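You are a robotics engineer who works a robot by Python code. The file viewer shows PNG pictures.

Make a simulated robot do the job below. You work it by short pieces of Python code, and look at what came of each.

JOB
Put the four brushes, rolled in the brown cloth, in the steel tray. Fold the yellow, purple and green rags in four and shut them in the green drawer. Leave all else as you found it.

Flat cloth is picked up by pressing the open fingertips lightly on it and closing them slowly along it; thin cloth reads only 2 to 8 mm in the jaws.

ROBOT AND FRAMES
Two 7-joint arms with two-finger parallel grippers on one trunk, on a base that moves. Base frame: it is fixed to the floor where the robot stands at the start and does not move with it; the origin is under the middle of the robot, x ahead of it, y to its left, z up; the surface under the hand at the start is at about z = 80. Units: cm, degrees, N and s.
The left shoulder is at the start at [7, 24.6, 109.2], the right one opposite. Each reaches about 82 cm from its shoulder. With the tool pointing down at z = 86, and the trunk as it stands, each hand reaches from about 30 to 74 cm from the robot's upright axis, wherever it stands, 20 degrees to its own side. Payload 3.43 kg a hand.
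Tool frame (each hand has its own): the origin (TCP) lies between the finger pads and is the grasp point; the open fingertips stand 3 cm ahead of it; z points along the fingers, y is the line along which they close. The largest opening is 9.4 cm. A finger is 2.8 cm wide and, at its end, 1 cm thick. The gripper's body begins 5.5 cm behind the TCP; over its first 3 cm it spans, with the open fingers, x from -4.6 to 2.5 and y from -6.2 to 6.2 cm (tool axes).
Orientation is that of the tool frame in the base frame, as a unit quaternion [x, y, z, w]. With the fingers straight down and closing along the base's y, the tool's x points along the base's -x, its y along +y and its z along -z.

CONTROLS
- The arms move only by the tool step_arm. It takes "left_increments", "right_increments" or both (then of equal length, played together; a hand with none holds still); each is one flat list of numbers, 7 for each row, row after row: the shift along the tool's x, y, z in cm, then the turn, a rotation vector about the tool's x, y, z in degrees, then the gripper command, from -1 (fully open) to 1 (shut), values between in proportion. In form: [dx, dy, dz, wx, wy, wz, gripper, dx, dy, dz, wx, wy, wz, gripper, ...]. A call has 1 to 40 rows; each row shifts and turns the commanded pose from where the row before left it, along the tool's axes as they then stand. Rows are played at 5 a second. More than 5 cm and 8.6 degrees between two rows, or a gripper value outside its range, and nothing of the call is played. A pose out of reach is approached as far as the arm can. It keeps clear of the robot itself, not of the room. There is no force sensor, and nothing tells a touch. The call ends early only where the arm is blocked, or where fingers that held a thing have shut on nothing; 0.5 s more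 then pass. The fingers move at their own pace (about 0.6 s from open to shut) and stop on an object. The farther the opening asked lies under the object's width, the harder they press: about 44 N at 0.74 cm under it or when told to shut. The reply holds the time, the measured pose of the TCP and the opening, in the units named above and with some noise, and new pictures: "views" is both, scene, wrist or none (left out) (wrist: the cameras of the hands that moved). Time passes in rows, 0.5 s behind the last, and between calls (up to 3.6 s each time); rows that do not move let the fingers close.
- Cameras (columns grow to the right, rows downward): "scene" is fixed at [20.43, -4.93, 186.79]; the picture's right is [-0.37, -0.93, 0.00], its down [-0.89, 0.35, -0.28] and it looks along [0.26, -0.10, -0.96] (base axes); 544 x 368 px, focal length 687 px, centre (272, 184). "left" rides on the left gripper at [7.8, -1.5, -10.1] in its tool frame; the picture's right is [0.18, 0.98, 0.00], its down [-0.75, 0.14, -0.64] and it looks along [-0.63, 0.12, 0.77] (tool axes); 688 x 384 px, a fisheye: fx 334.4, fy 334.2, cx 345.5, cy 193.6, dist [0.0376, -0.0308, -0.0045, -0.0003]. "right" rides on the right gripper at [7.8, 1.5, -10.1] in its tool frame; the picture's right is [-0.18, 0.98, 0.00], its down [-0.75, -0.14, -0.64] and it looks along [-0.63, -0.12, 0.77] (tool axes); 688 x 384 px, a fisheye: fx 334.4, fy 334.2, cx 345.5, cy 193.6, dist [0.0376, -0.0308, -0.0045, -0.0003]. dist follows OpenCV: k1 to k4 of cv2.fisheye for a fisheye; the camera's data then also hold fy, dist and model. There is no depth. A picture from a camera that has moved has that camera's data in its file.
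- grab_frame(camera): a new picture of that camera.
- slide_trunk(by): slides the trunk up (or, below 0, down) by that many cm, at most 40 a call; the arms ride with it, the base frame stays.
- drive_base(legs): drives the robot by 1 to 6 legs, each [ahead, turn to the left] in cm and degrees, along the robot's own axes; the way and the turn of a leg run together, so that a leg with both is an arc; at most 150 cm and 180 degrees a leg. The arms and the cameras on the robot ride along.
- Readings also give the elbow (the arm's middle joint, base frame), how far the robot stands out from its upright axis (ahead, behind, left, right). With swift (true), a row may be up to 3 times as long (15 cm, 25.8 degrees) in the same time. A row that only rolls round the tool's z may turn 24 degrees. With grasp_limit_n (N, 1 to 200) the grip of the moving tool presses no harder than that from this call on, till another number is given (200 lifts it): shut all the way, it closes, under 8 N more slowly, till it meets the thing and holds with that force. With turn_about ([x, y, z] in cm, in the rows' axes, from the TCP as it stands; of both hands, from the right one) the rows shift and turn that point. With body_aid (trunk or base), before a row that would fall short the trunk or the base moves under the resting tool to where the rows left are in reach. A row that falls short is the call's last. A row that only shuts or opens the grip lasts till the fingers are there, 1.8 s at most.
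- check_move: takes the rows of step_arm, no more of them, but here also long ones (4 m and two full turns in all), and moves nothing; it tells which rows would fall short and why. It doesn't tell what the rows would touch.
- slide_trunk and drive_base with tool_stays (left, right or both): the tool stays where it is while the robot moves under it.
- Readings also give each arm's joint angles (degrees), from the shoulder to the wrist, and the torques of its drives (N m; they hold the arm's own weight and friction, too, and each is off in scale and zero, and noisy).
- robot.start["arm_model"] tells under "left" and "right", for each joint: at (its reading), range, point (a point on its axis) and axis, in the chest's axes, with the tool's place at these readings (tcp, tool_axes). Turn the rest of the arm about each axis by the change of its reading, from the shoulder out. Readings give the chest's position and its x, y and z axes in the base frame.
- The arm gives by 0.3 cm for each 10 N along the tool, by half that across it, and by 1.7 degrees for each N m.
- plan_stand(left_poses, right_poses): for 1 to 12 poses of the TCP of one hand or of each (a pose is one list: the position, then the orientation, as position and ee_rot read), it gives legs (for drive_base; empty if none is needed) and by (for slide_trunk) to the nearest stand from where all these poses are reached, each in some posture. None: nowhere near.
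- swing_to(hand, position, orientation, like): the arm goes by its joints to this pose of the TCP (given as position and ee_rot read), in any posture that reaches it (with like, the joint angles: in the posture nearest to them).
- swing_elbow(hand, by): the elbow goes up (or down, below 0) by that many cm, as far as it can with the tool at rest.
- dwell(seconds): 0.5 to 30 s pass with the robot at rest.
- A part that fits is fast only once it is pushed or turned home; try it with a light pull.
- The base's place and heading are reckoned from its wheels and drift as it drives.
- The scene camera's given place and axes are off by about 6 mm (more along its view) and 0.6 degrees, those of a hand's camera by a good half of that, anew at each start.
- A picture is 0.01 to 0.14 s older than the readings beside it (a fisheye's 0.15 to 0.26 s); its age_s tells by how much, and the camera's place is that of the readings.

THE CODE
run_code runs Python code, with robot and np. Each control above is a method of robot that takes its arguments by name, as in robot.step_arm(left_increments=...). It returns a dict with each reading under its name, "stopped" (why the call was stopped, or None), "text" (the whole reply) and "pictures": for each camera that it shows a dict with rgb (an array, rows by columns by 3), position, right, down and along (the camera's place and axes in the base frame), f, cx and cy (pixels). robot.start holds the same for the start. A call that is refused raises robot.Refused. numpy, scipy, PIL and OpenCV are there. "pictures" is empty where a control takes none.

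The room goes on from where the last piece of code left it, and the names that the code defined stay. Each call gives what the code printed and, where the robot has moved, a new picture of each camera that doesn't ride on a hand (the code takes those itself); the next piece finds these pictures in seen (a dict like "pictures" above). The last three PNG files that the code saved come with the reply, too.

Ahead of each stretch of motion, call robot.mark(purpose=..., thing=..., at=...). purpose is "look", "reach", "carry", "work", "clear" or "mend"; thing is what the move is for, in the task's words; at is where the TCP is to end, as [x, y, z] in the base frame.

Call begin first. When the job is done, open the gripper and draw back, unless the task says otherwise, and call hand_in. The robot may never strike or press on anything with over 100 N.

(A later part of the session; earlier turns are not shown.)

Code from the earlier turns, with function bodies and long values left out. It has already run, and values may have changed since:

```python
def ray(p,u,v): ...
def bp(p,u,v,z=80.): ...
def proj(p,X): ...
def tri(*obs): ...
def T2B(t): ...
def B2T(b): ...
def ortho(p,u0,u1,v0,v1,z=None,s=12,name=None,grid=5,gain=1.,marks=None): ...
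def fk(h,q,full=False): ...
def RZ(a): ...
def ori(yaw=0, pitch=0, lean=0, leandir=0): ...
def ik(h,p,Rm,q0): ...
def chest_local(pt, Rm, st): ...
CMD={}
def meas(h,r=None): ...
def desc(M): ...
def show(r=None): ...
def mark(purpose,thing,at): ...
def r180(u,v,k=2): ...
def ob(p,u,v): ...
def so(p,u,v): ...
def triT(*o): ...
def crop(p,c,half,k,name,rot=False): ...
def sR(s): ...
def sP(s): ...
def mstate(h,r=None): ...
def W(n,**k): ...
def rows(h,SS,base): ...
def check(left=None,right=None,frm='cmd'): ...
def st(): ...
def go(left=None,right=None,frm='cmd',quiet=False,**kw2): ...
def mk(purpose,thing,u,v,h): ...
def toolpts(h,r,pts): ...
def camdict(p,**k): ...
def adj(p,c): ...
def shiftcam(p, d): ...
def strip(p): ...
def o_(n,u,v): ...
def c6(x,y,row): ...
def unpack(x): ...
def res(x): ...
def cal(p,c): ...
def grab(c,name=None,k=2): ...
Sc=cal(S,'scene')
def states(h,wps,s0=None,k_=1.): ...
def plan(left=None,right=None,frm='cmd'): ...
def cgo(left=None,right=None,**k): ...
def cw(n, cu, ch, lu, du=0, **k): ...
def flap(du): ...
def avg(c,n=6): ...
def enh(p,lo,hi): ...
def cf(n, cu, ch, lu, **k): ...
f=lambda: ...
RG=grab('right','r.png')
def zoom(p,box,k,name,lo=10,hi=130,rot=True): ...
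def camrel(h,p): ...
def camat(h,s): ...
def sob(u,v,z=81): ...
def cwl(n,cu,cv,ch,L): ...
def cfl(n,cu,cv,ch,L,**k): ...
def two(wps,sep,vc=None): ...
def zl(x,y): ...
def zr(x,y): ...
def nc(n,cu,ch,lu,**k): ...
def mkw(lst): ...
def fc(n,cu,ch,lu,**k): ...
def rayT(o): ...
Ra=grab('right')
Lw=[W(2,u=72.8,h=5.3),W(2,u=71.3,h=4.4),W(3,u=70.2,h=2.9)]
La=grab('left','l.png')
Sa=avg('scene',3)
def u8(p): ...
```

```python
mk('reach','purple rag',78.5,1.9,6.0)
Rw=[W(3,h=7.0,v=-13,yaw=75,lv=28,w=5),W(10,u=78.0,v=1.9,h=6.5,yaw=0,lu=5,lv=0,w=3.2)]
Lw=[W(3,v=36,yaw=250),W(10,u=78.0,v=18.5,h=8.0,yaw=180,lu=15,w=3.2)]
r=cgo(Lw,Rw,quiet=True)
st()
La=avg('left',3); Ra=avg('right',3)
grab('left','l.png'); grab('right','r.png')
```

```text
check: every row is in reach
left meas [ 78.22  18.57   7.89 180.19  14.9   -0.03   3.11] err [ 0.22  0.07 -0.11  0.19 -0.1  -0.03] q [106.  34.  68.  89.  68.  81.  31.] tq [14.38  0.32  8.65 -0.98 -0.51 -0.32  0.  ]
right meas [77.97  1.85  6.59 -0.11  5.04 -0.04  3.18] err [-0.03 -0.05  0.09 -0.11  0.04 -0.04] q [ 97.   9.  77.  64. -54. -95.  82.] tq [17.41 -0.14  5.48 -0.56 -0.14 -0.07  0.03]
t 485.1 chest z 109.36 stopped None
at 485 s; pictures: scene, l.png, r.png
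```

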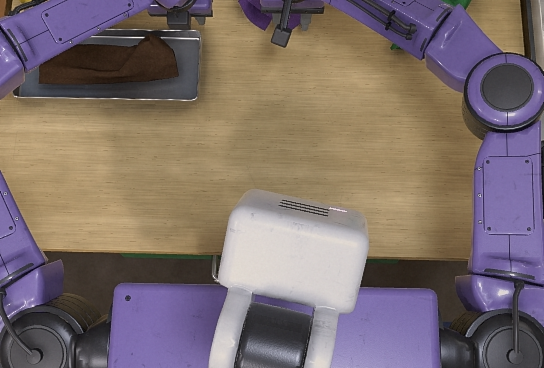

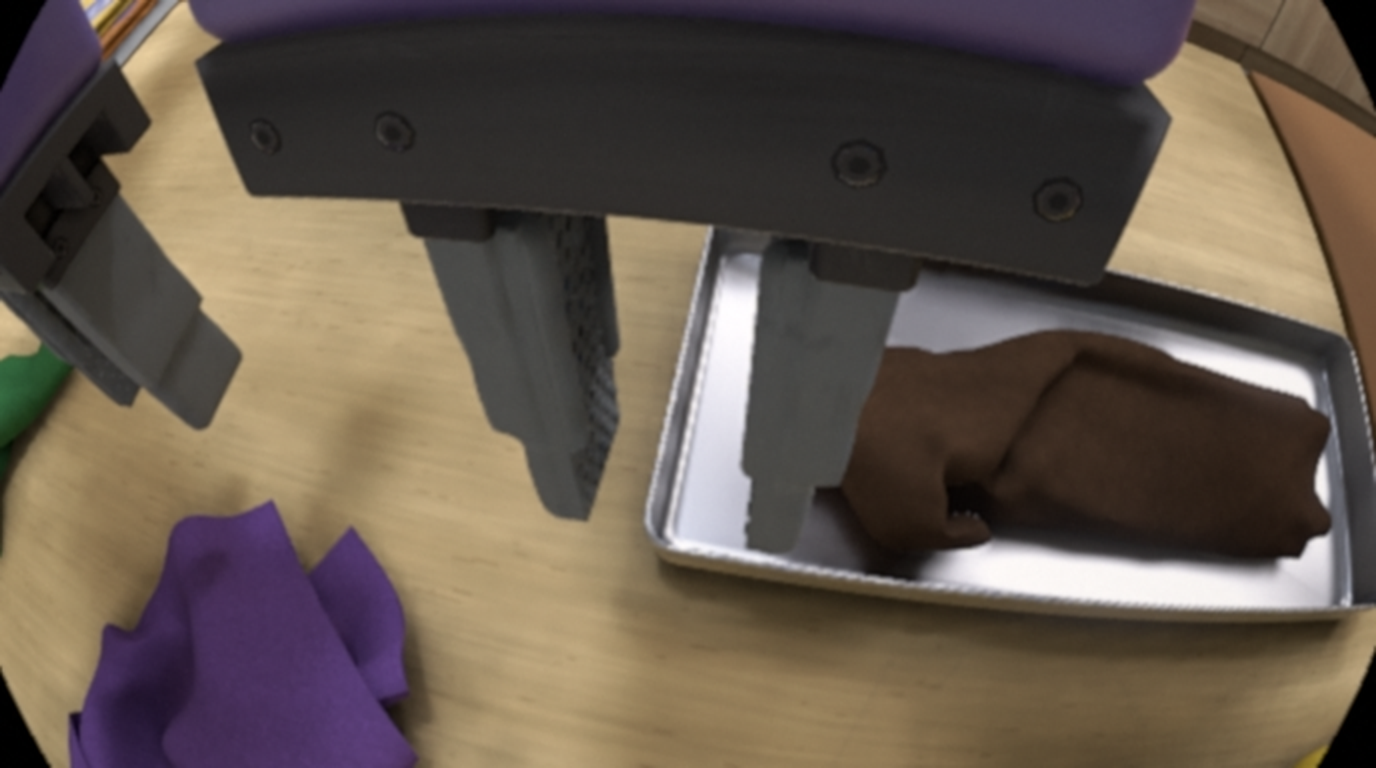

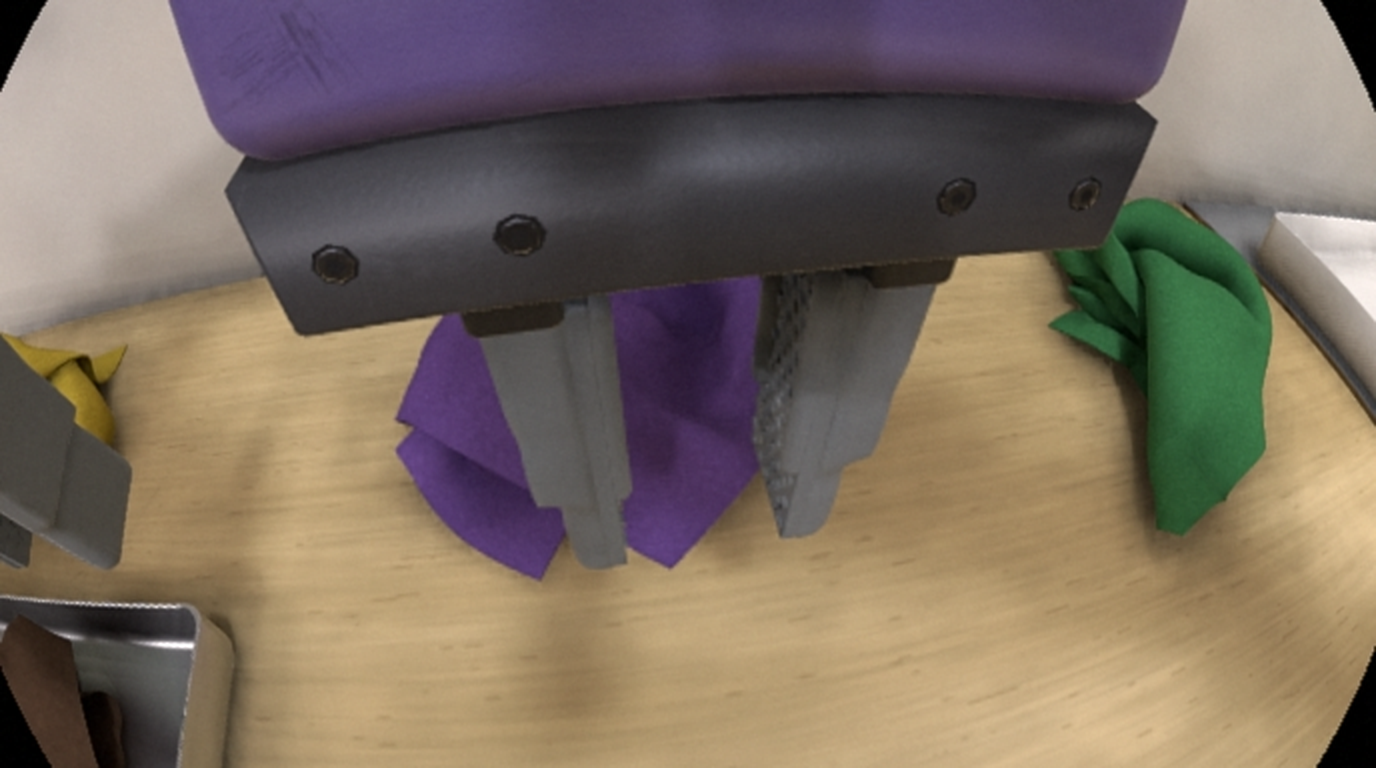

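```python
La=avg('left',8); Ra=avg('right',8)
print('A',triT(ob(La,272,501),ob(Ra,670,568)))
print('B',triT(ob(La,351,526),ob(Ra,541,580)))
print('fold top',triT(ob(La,416,764),ob(Ra,397,418)))
print('fold low',triT(ob(La,408,692),ob(Ra,397,450)))
zoom(La,(800,300,1376,620),4,'zl.png',lo=3,hi=110)
zoom(Ra,(0,580,240,768),6,'zr.png',lo=3,hi=110)
```

```text
A (array([79.84,  2.21, 80.07]), [0.01, 0.01])
B (array([79.93,  6.36, 80.3 ]), [0.01, 0.01])
fold top (array([87.08, 11.54, 81.24]), [0.03, 0.03])
fold low (array([84.78, 11.05, 81.96]), [0.0, 0.0])
at 485 s; pictures: zl.png, zr.png
```

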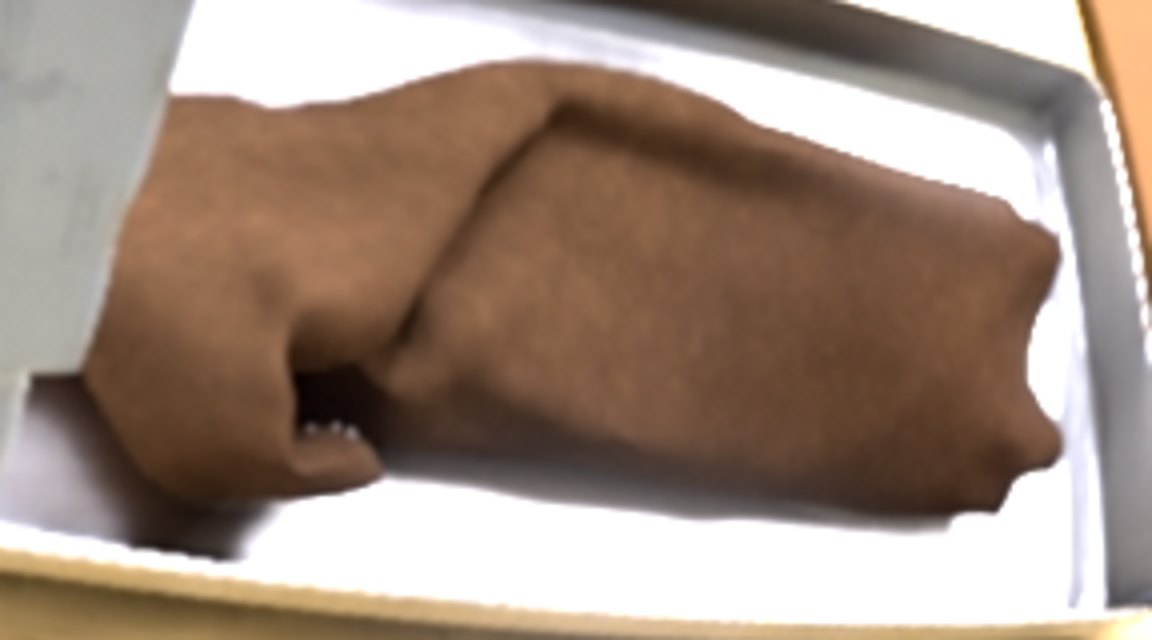

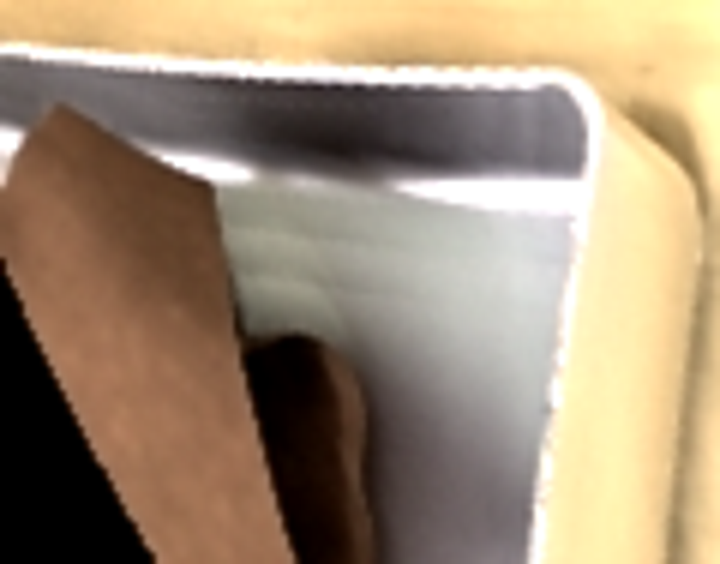

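```python
mk('reach','purple rag',80.05,2.2,0.0)
Rw=[W(2,u=80.05,v=2.25,h=3.0,lu=0),W(3,h=-0.15),W(5,w=0),W(1),W(3,u=79.0,v=0.5,h=4.5),W(6,u=75.5,v=-11.0,h=7.0,yaw=15)]
Lw=[W(2),W(3),W(5),W(1),W(3),W(6,u=78.5,v=7.0,h=6.0,lu=5)]
r=cgo(Lw,Rw,quiet=True,grasp_limit_n=15)
st()
La=grab('left','l.png'); Ra=grab('right','r.png')
```

```text
check: every row is in reach
left meas [ 78.74   7.1    5.87 180.14   4.76   0.15   3.11] err [ 0.24  0.1  -0.13  0.14 -0.24  0.15] q [100.  10.  70.  64.  77.  90.  24.] tq [16.03  1.04  7.43 -1.23 -0.31 -0.18  0.02]
right meas [ 75.43 -11.08   7.11  14.96   0.33  -0.25   0.13] err [-0.07 -0.08  0.11 -0.04  0.33 -0.25] q [  97.   32.   80.   81.  -52. -102.   65.] tq [16.55 -1.33  6.44 -0.64  0.07 -0.28 -0.08]
t 491.3 chest z 109.31 stopped None
at 491 s; pictures: scene, l.png, r.png
```

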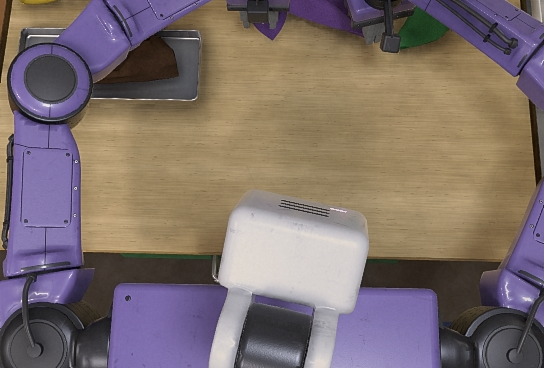

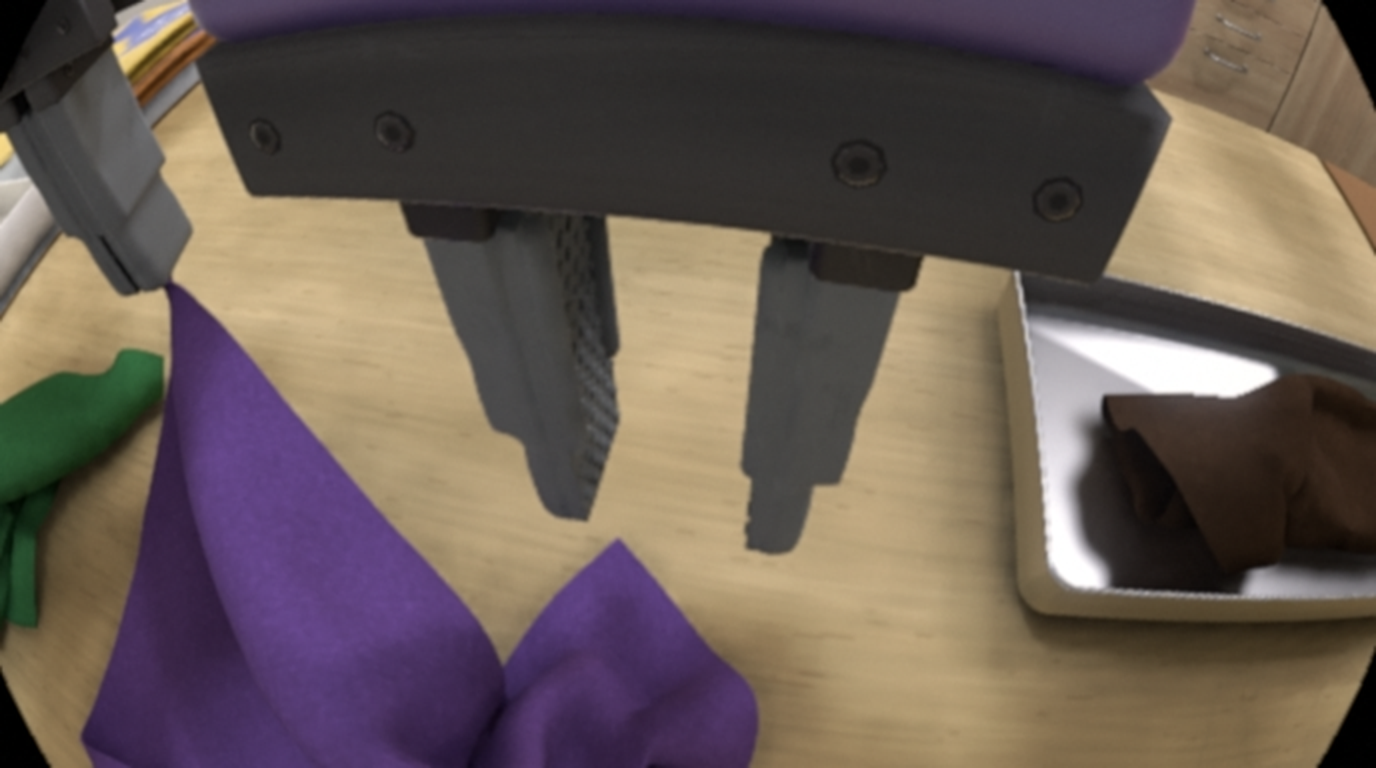

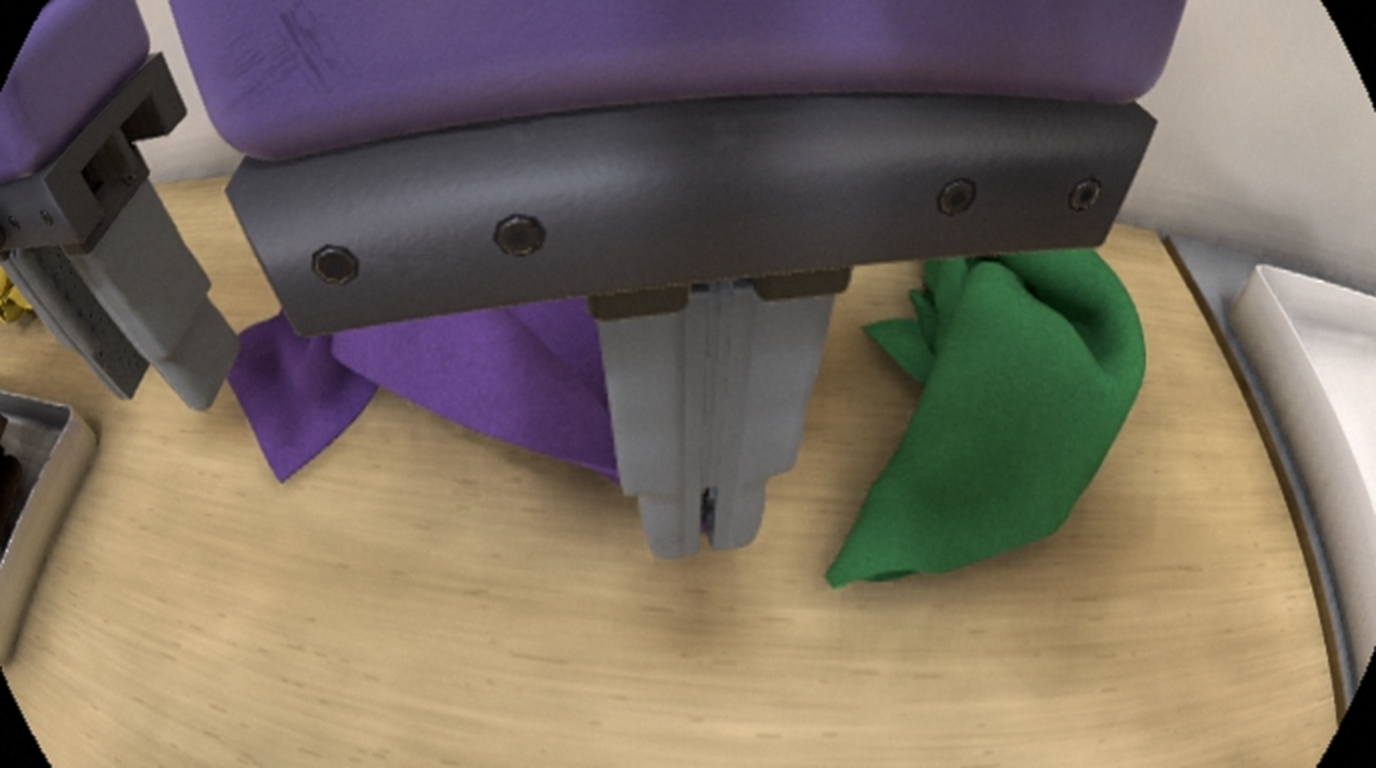

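```python
La=avg('left',6); Ra=avg('right',6)
print('B',triT(ob(La,618,538),ob(Ra,282,484)))
print('junction',triT(ob(La,503,672),ob(Ra,378,386)))
zoom(La,(60,240,860,768),3,'zl.png',lo=3,hi=170)
zoom(Ra,(200,260,680,520),5,'zr.png',lo=3,hi=170)
```

```text
B (array([78.1 ,  5.02, 80.05]), [0.02, 0.02])
junction (array([83.05,  2.61, 80.17]), [0.26, 0.26])
at 491 s; pictures: zl.png, zr.png
```

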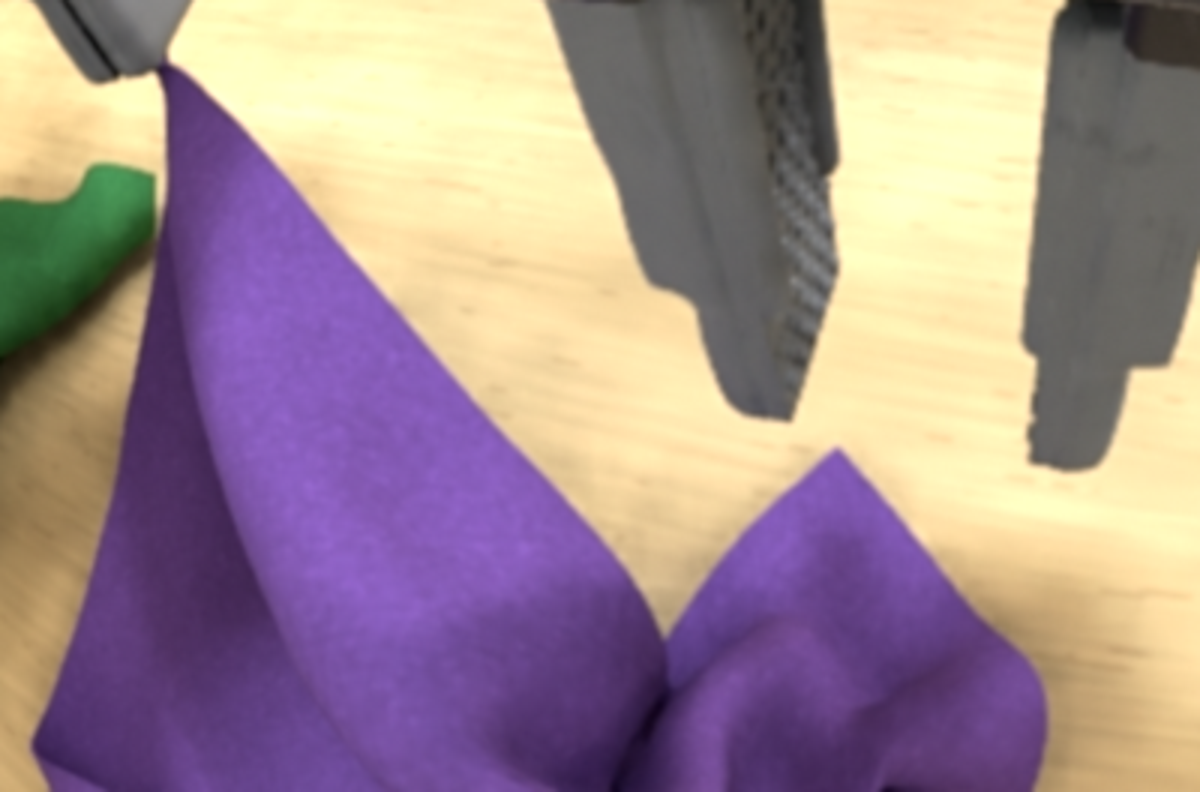

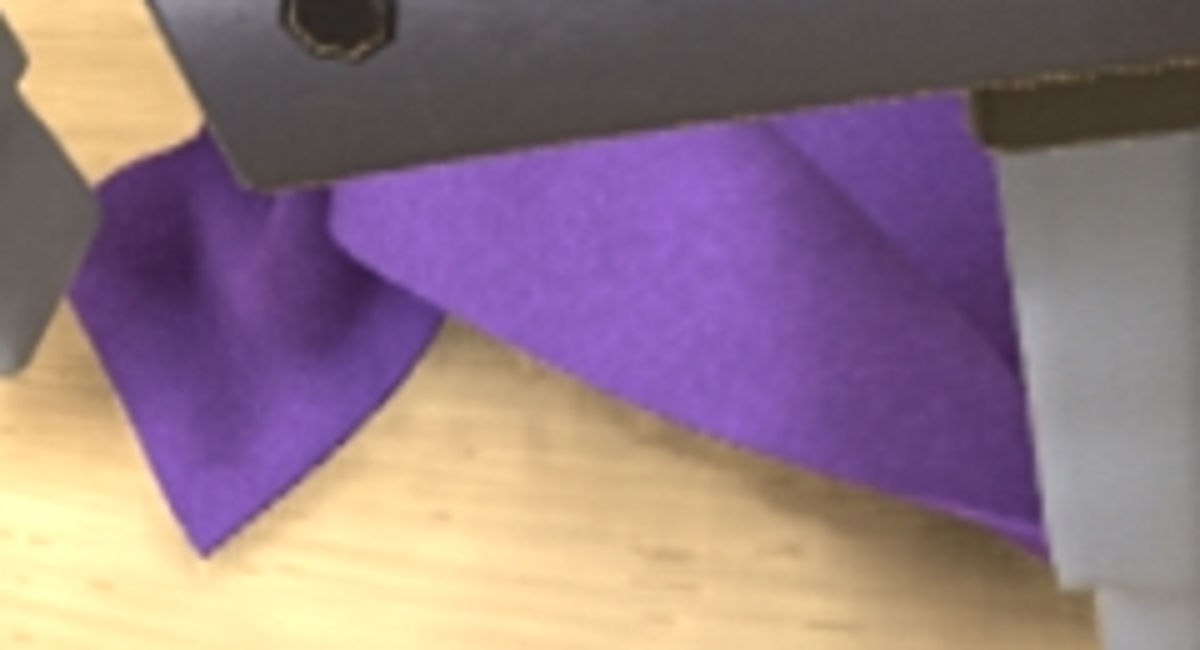

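```python
mk('reach','purple rag',78.3,5.0,0.0)
Lw=[W(2,u=78.3,v=5.0,h=3.0,lu=0,w=3.4),W(3,h=-0.15),W(5,w=0),W(1)]
r=cgo(Lw,None,quiet=True,grasp_limit_n=15)
mk('work','purple rag',62,10,33)
Lw=[W(4,u=76.5,v=7.5,h=8.0),W(7,u=70,v=10.0,h=22),W(6,u=62,v=10.0,h=33),W(2)]
Rw=[W(4,u=75.0,v=-10.5,h=10.0,yaw=20),W(7,u=70,v=-10.0,h=22,yaw=30),W(6,u=62,v=-10.0,h=33),W(2)]
r=cgo(Lw,Rw,quiet=True)
st()
La=grab('left','l.png'); Ra=grab('right','r.png'); Sa=grab('scene','s.png')
```

```text
check: every row is in reach
check: every row is in reach
STOPPED clock: 498.6
left_position: [71.35, -19.78, 98.96]
left_ee_rot: [0.981, -0.196, -0.001, -0.001]
left_width: 0.19
left_joint angles: [112.6, 18.1, 72.1, 75.9, 80.9, 103.6, 21.3]
left_joint torques: [15.25, 1.93, 7.56, -1.79, -0.13, 0.05, -0.04]
left_elbow: [60.8, 12.0, 119.3]
right_position: [63.06, -37.53, 99.34]
right_ee_rot: [-0.035, 0.999, -0.002, 0.002]
right_width: 0.0
right_joint angles: [106.7, 33.5, 82.0, 85.8, -39.6, -112.7, 61.7]
right_joint torques: [15.54, -1.62, 6.32, -1.15, 0.05, -0.25, -0.06]
right_elbow: [32.4, -51.0, 116.3]
left joints allow a turn about the tool's z of: [190.0, -150.0]
right joints allow a turn about the tool's z of: [170.0, -270.0]
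trunk travel left (down, up): [-67.3, 16.7]
robot x, y, heading: [17.98, -3.34, -22.7]
stands out: [66.0, 27.0, 38.0, 45.0]
chest position: [17.85, -3.49, 109.25]
chest axes: [[0.9217, -0.388, 0.0003], [0.388, 0.9217, 0.0], [-0.0002, 0.0001, 1.0]]
stopped in row 9 (right hand): the held thing left the tool; the commanded pose is now the measured one
left meas [ 73.44   9.37  15.96 180.16  -0.14   0.09   0.19] err [0. 0. 0. 0. 0. 0.] q [113.  18.  72.  76.  81. 104.  21.] tq [15.25  1.93  7.56 -1.79 -0.13  0.05 -0.04]
right meas [ 72.68 -10.22  16.34  26.77   0.3   -0.11   0.  ] err [0. 0. 0. 0. 0. 0.] q [ 107.   34.   82.   86.  -40. -113.   62.] tq [15.54 -1.62  6.32 -1.15  0.05 -0.25 -0.06]
t 498.6 chest z 109.25 stopped stopped in row 9 (right hand): the held thing left the tool; the commanded pose is now the measured one
at 499 s; pictures: scene, l.png, r.png, s.png
```

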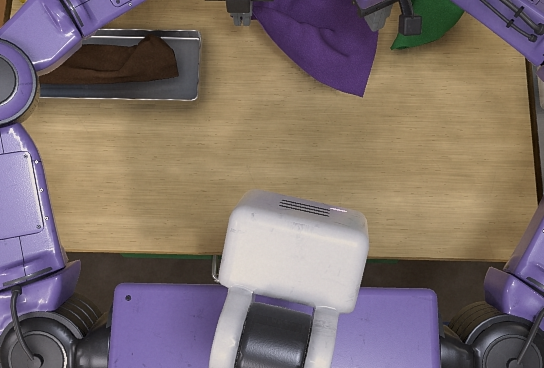

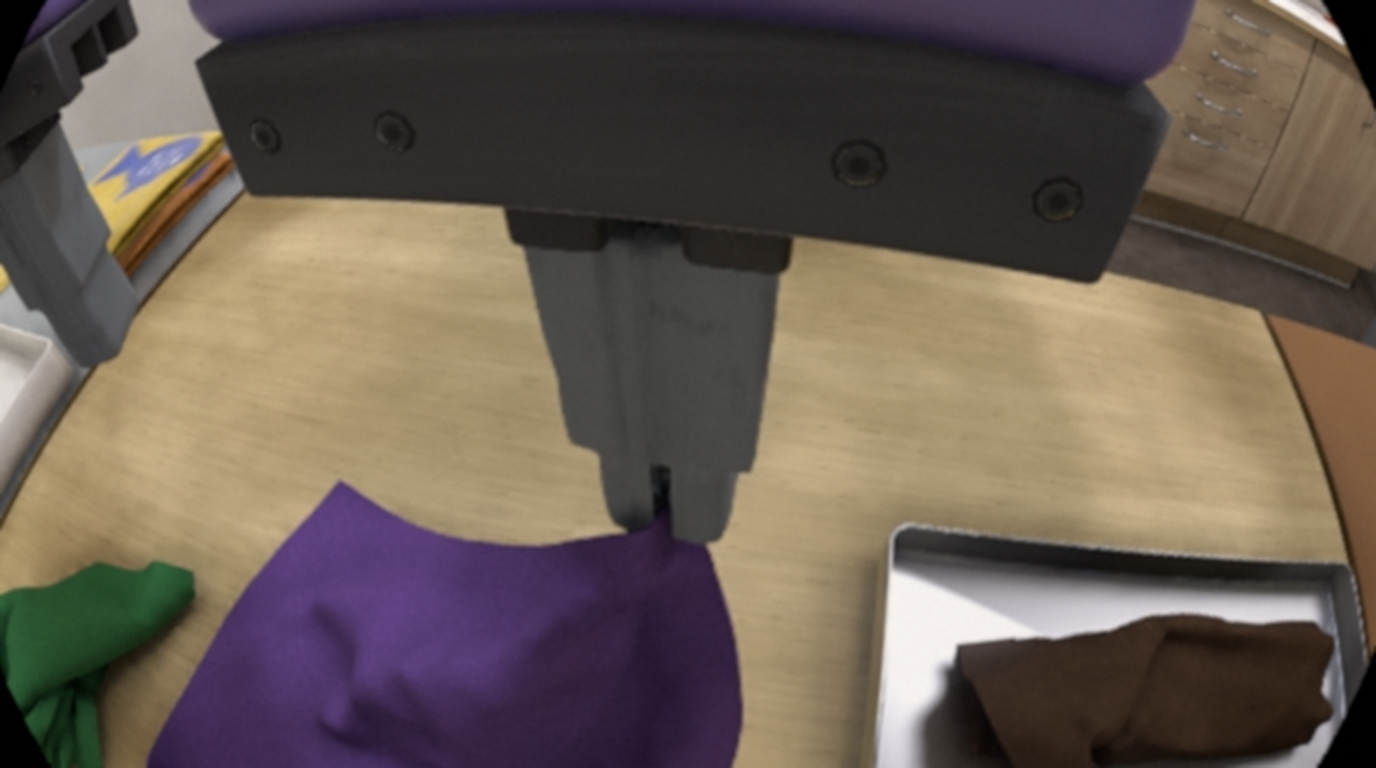

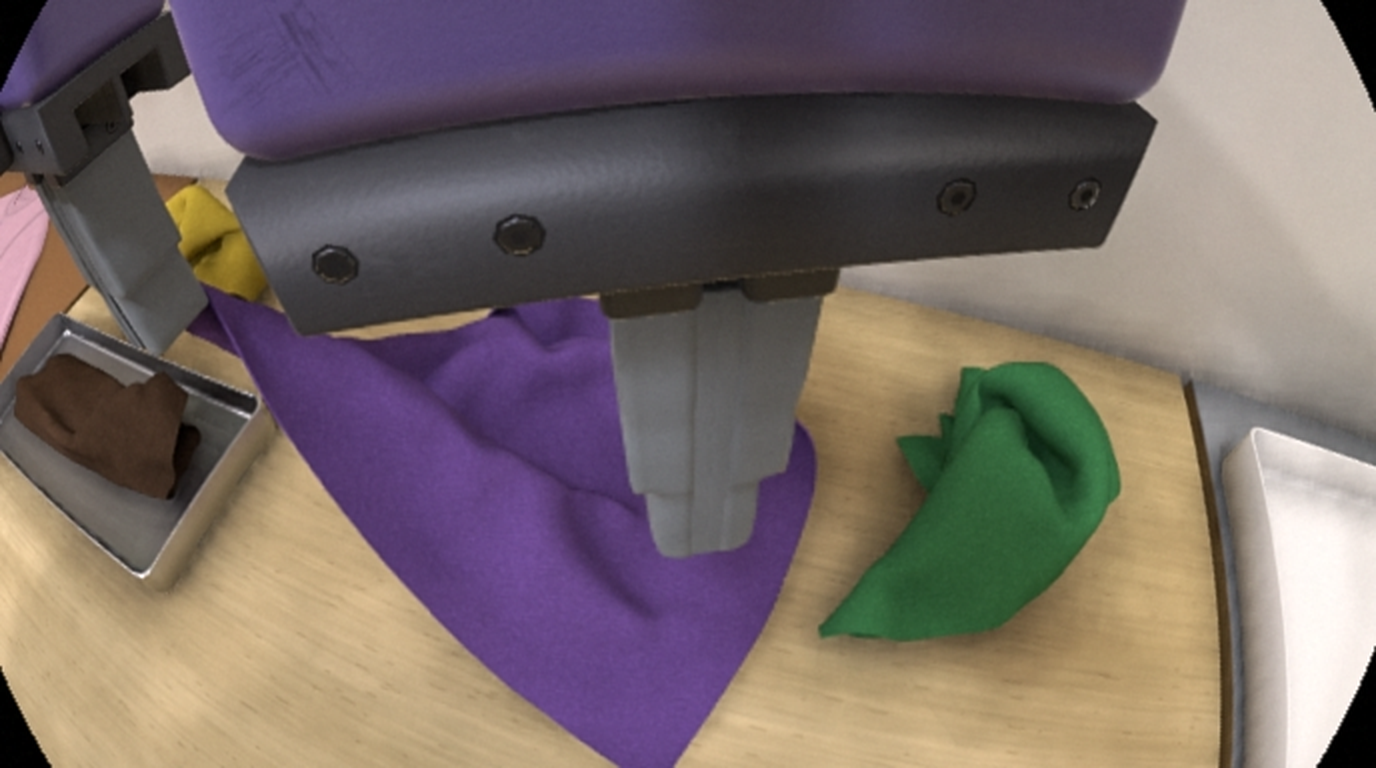

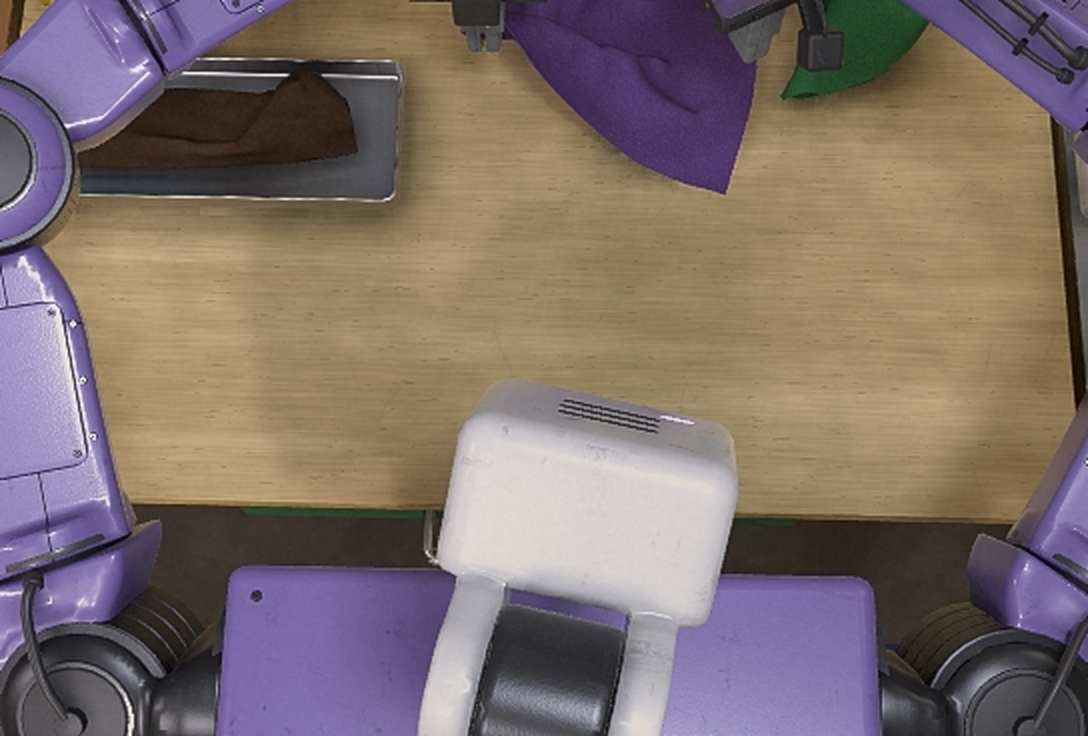

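```python
CMD['left']=mstate('left'); CMD['right']=mstate('right'); CMD['left'][6]=0
print(CMD)
La=avg('left',4); Sa=avg('scene',4)
print(triT(ob(La,340,480),so(Sa,727,195)), B2T(bp(*ob(La,340,480),80.1)), B2T(bp(*so(Sa,727,195),80.1)))
ortho(enh(Sa,0,170),60,86,-18,14,z=80.2,s=30,grid=2,name='os.png')
```

```text
{'left': array([ 73.44,   9.37,  15.96, 180.16,  -0.14,   0.09,   0.  ]), 'right': array([ 72.68, -10.22,  16.34,  26.77,   0.3 ,  -0.11,   0.  ])}
(array([ 67.68, -10.63,  79.9 ]), [0.19, 0.19]) [ 67.7  -10.29  80.1 ] [ 67.72 -10.76  80.1 ]
at 499 s; pictures: os.png
```

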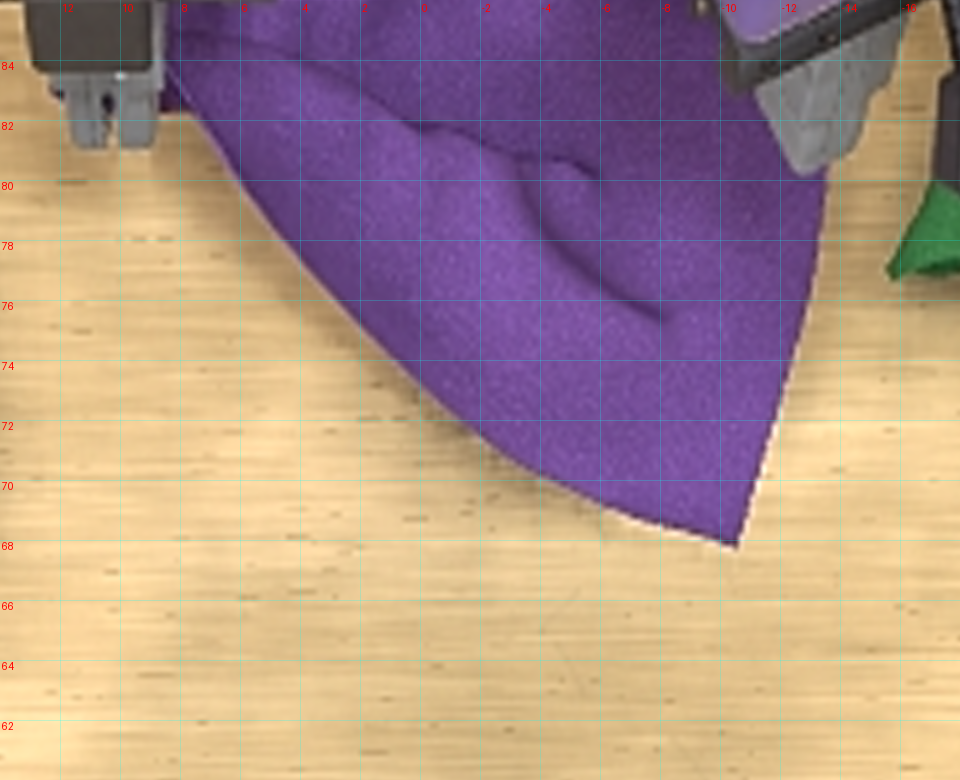

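```python
mk('mend','purple rag',68.7,-10.0,0.0)
Rw=[W(6,u=68.7,v=-10.0,h=3.0,yaw=30,lu=0,lv=0,w=4.2),W(3,h=-0.15),W(6,w=0),W(1)]
r=cgo(None,Rw,quiet=True,grasp_limit_n=25)
mk('work','purple rag',60,-10,34)
Lw=[W(5,u=70,v=10.5,h=18.0,yaw=175,lu=0,lv=0),W(7,u=60,v=12.0,h=34,yaw=160),W(3)]
Rw=[W(5,u=67.0,v=-10.5,h=15.0),W(7,u=60,v=-12.0,h=34),W(3)]
r=cgo(Lw,Rw,quiet=True,grasp_limit_n=25)
st()
La=grab('left','l.png'); Ra=grab('right','r.png'); Sa=grab('scene','s.png')
```

```text
check: every row is in reach
check: every row is in reach
left meas [ 59.98  11.98  33.98 160.2   -0.23   0.11   0.17] err [-0.02 -0.02 -0.02  0.2  -0.23  0.11] q [137.  30.  78.  94.  88. 125.   0.] tq [11.13  0.51  6.65 -3.2  -0.2  -0.06 -0.05]
right meas [ 60.02 -12.04  33.95  30.1    0.05   0.15   0.22] err [ 0.02 -0.04 -0.05  0.1   0.05  0.15] q [ 136.   42.   80.   99.   -5. -132.   78.] tq [11.32 -2.11  4.84 -3.16  0.01 -0.23 -0.03]
t 507.6 chest z 109.29 stopped None
at 509 s; pictures: scene, l.png, r.png, s.png
```

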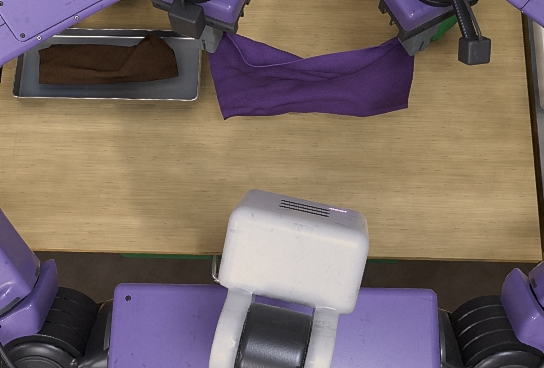

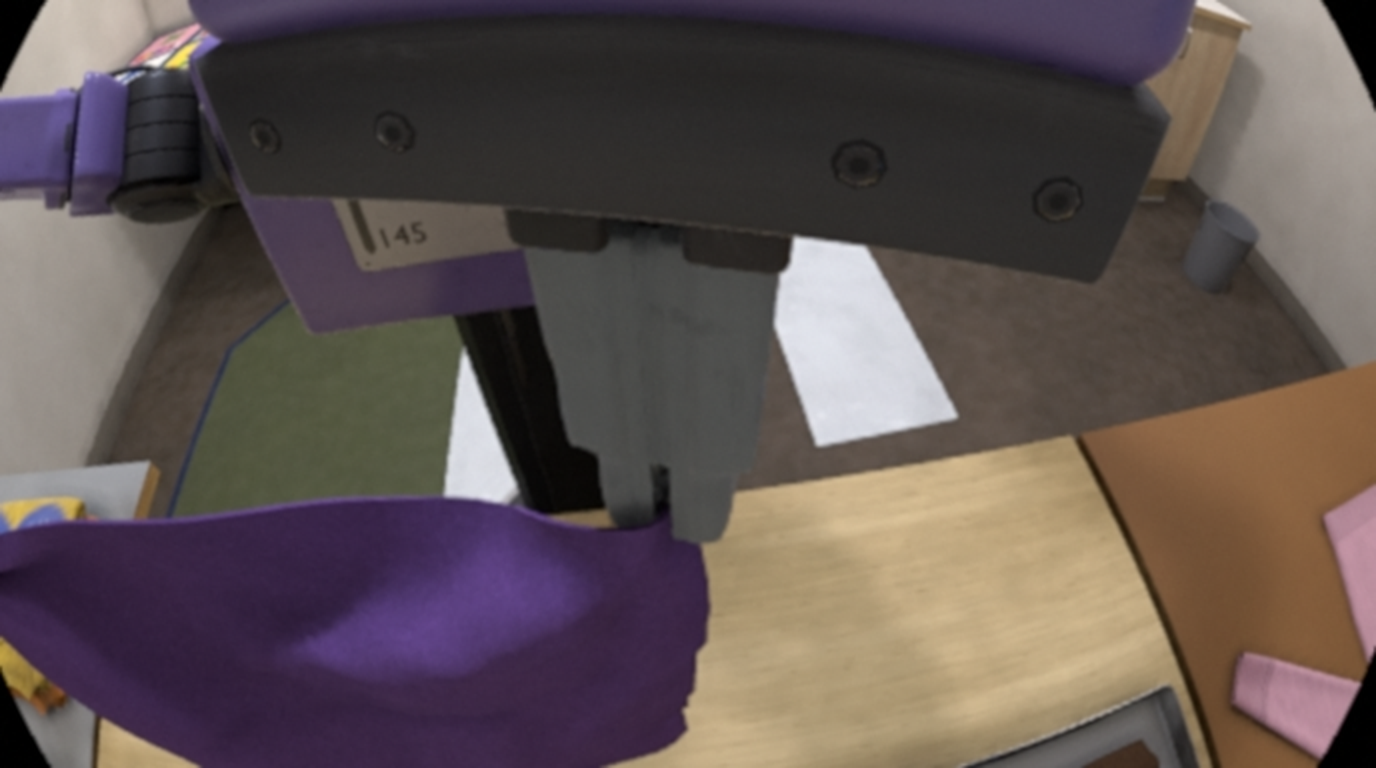

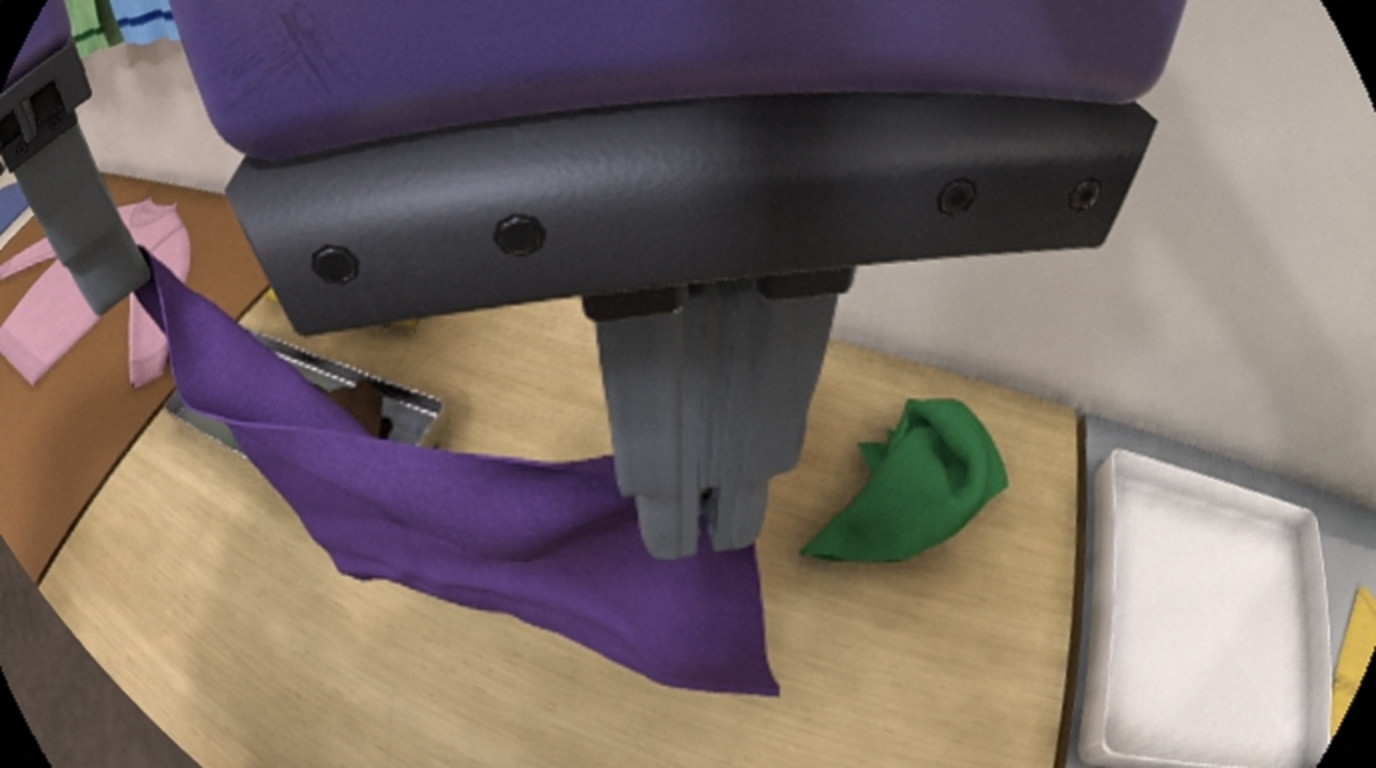

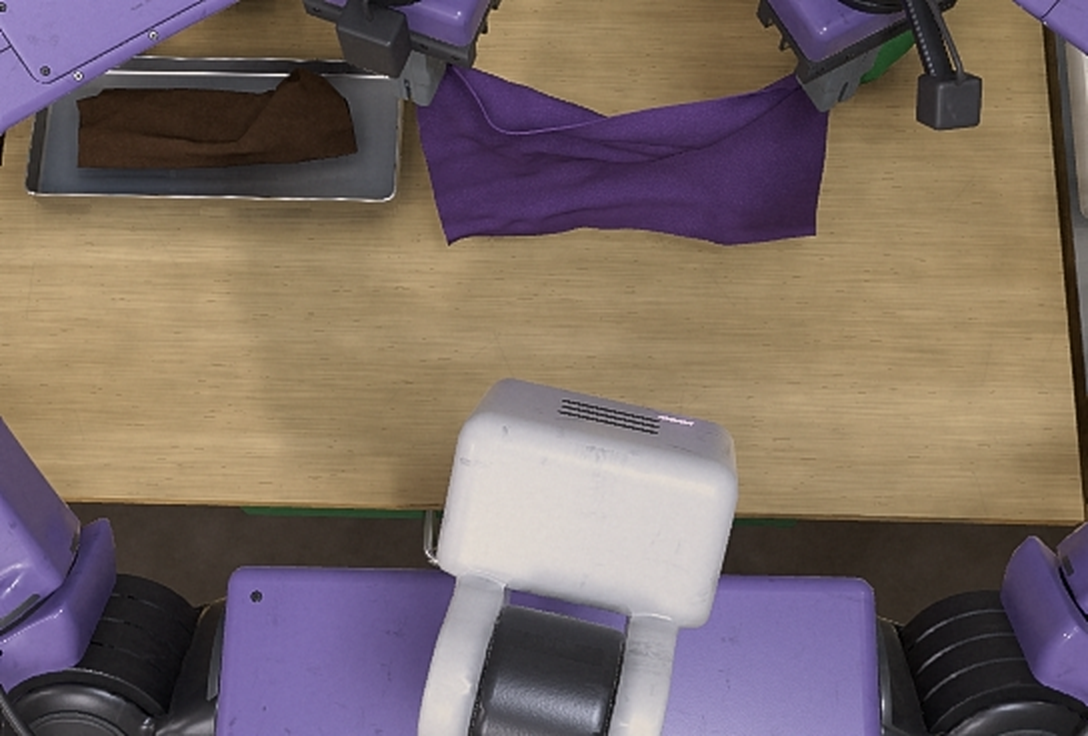

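```python
Ra=avg('right',4); Sa=avg('scene',4)
a=triT(ob(Ra,340,573),so(Sa,449,244)); b=triT(ob(Ra,779,695),so(Sa,815,235)); c=triT(ob(Ra,665,686),so(Sa,725,244))
print(a,b,c,np.linalg.norm(a[0]-b[0]))
```

```text
(array([59.64, 11.94, 88.93]), [0.09, 0.09]) (array([ 64.87, -17.65,  79.78]), [0.73, 0.73]) (array([62.42, -9.92, 83.04]), [0.35, 0.35]) 31.405848392629398
at 511 s; pictures: none, as the robot has not moved
```

```python
for i in range(3): Ra=grab('right'); Sa=grab('scene')
Ra=grab('right','r.png'); Sa=grab('scene','s.png')
def onh(o,h): return np.round(B2T(bp(*o,80+h)),1)
for h in (6,7,8,9,10): print(h,onh(so(Sa,449,244),h),onh(ob(Ra,340,573),h),onh(so(Sa,815,235),h),onh(ob(Ra,779,695),h))
```

```text
6 [60.7 12.2 86. ] [60.3 14.  86. ] [ 61.8 -16.9  86. ] [ 63.8 -16.8  86. ]
7 [60.3 12.1 87. ] [60.1 13.3 87. ] [ 61.4 -16.7  87. ] [ 63.5 -16.8  87. ]
8 [59.9 12.  88. ] [59.9 12.6 88. ] [ 61.  -16.5  88. ] [ 63.2 -16.7  88. ]
9 [59.5 11.9 89. ] [59.7 11.9 89. ] [ 60.6 -16.3  89. ] [ 62.9 -16.6  89. ]
10 [59.1 11.8 90. ] [59.5 11.2 90. ] [ 60.2 -16.1  90. ] [ 62.7 -16.6  90. ]
at 511 s; pictures: r.png, s.png
```

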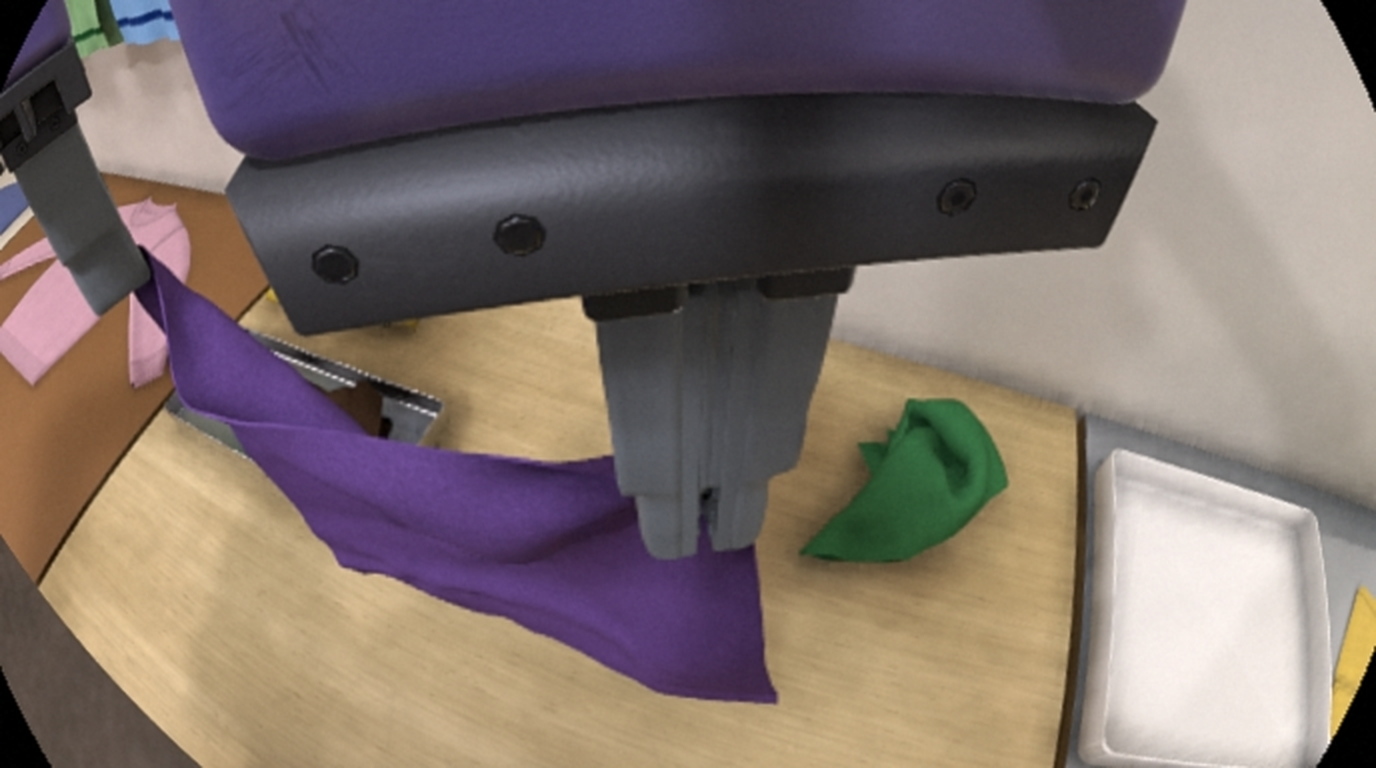

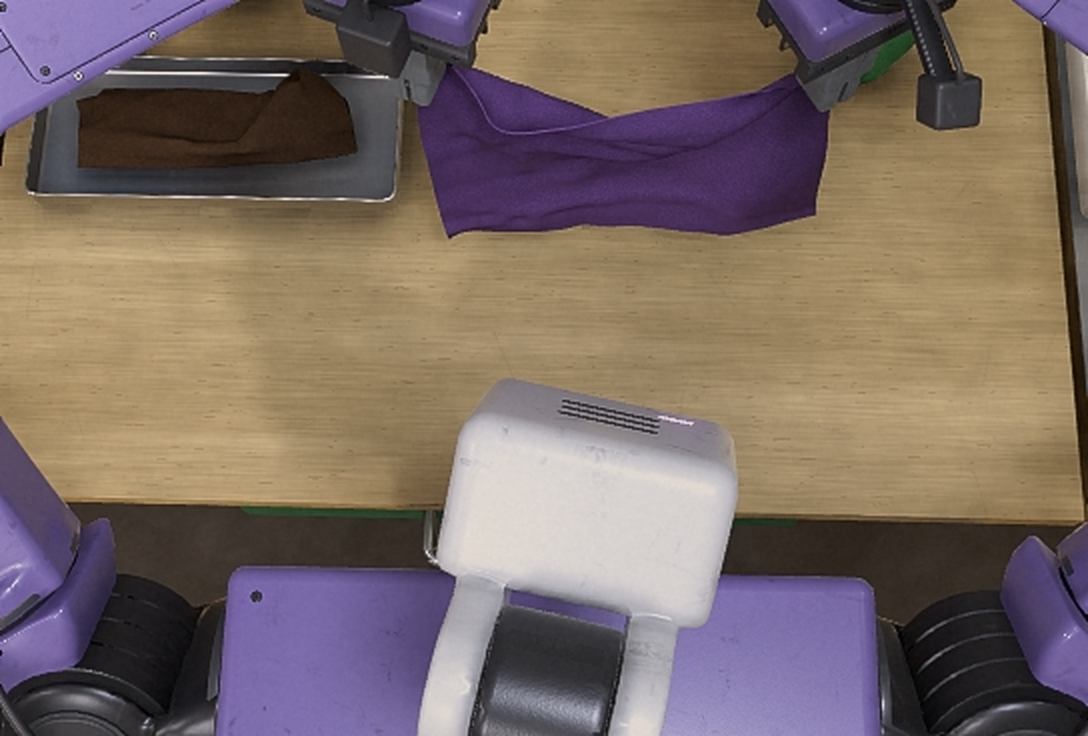

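```python
RID={'left':180,'right':0}   # yaw at which the held cloth leaves toward +U
def ex(hand,n,eu,ev,h,yaw,**k):
    th=np.radians(yaw-RID[hand])
    return W(n,u=eu-1.4*np.cos(th),v=ev-1.4*np.sin(th),h=h,yaw=yaw,**k)
def pair(n,cu,cv,h,ang,sep,yl,yr,**k):
    # ang: direction from right exit to left exit, measured from +U toward +V
    a=np.radians(ang); d=np.array([np.cos(a),np.sin(a)])*sep/2
    return ex('left',n,cu+d[0],cv+d[1],h,yl,**k), ex('right',n,cu-d[0],cv-d[1],h,yr,**k)
def pairs(lst):
    P=[pair(*a) for a in lst]; return [p[0] for p in P],[p[1] for p in P]
mk('work','purple rag',75,11,12)
sep=25.0
seq=[(3,61.4,-1,33,105,24,170,45),(3,61.7,-3,32,127,24.6,187,70),(3,62,-5,31,150,sep,205,95),(4,62.3,-7.5,29,180,sep,230,130),(3,62.3,-8,27.5,180,sep,230,130),
     (3,62.3,-5,23,180,sep,230,130),(5,62.3,3.5,21,180,sep,230,130),(6,62.3,12.0,11.8,180,sep,230,130)]
Lw,Rw=pairs(seq)
r=cgo(Lw,Rw,quiet=True)
st()
La=grab('left','l.png'); Ra=grab('right','r.png'); Sa=grab('scene','s.png')
```

```text
Traceback (most recent call last):
  File "code116", line 16, in <module>
    r=cgo(Lw,Rw,quiet=True)
  File "code13", line 31, in cgo
    r=check(left,right)
  File "code7", line 46, in check
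    SS,kw=plan(left,right,frm); r=robot.check_move(**kw); print('check:',r['text']); return r
          ~~~~^^^^^^^^^^^^^^^^
  File "code13", line 27, in plan
    if n>40: raise ValueError(f'too long {n}')
             ^^^^^^^^^^^^^^^^^^^^^^^^^^^^^^^^^
ValueError: too long 41
at 511 s; pictures: none, as the robot has not moved
```

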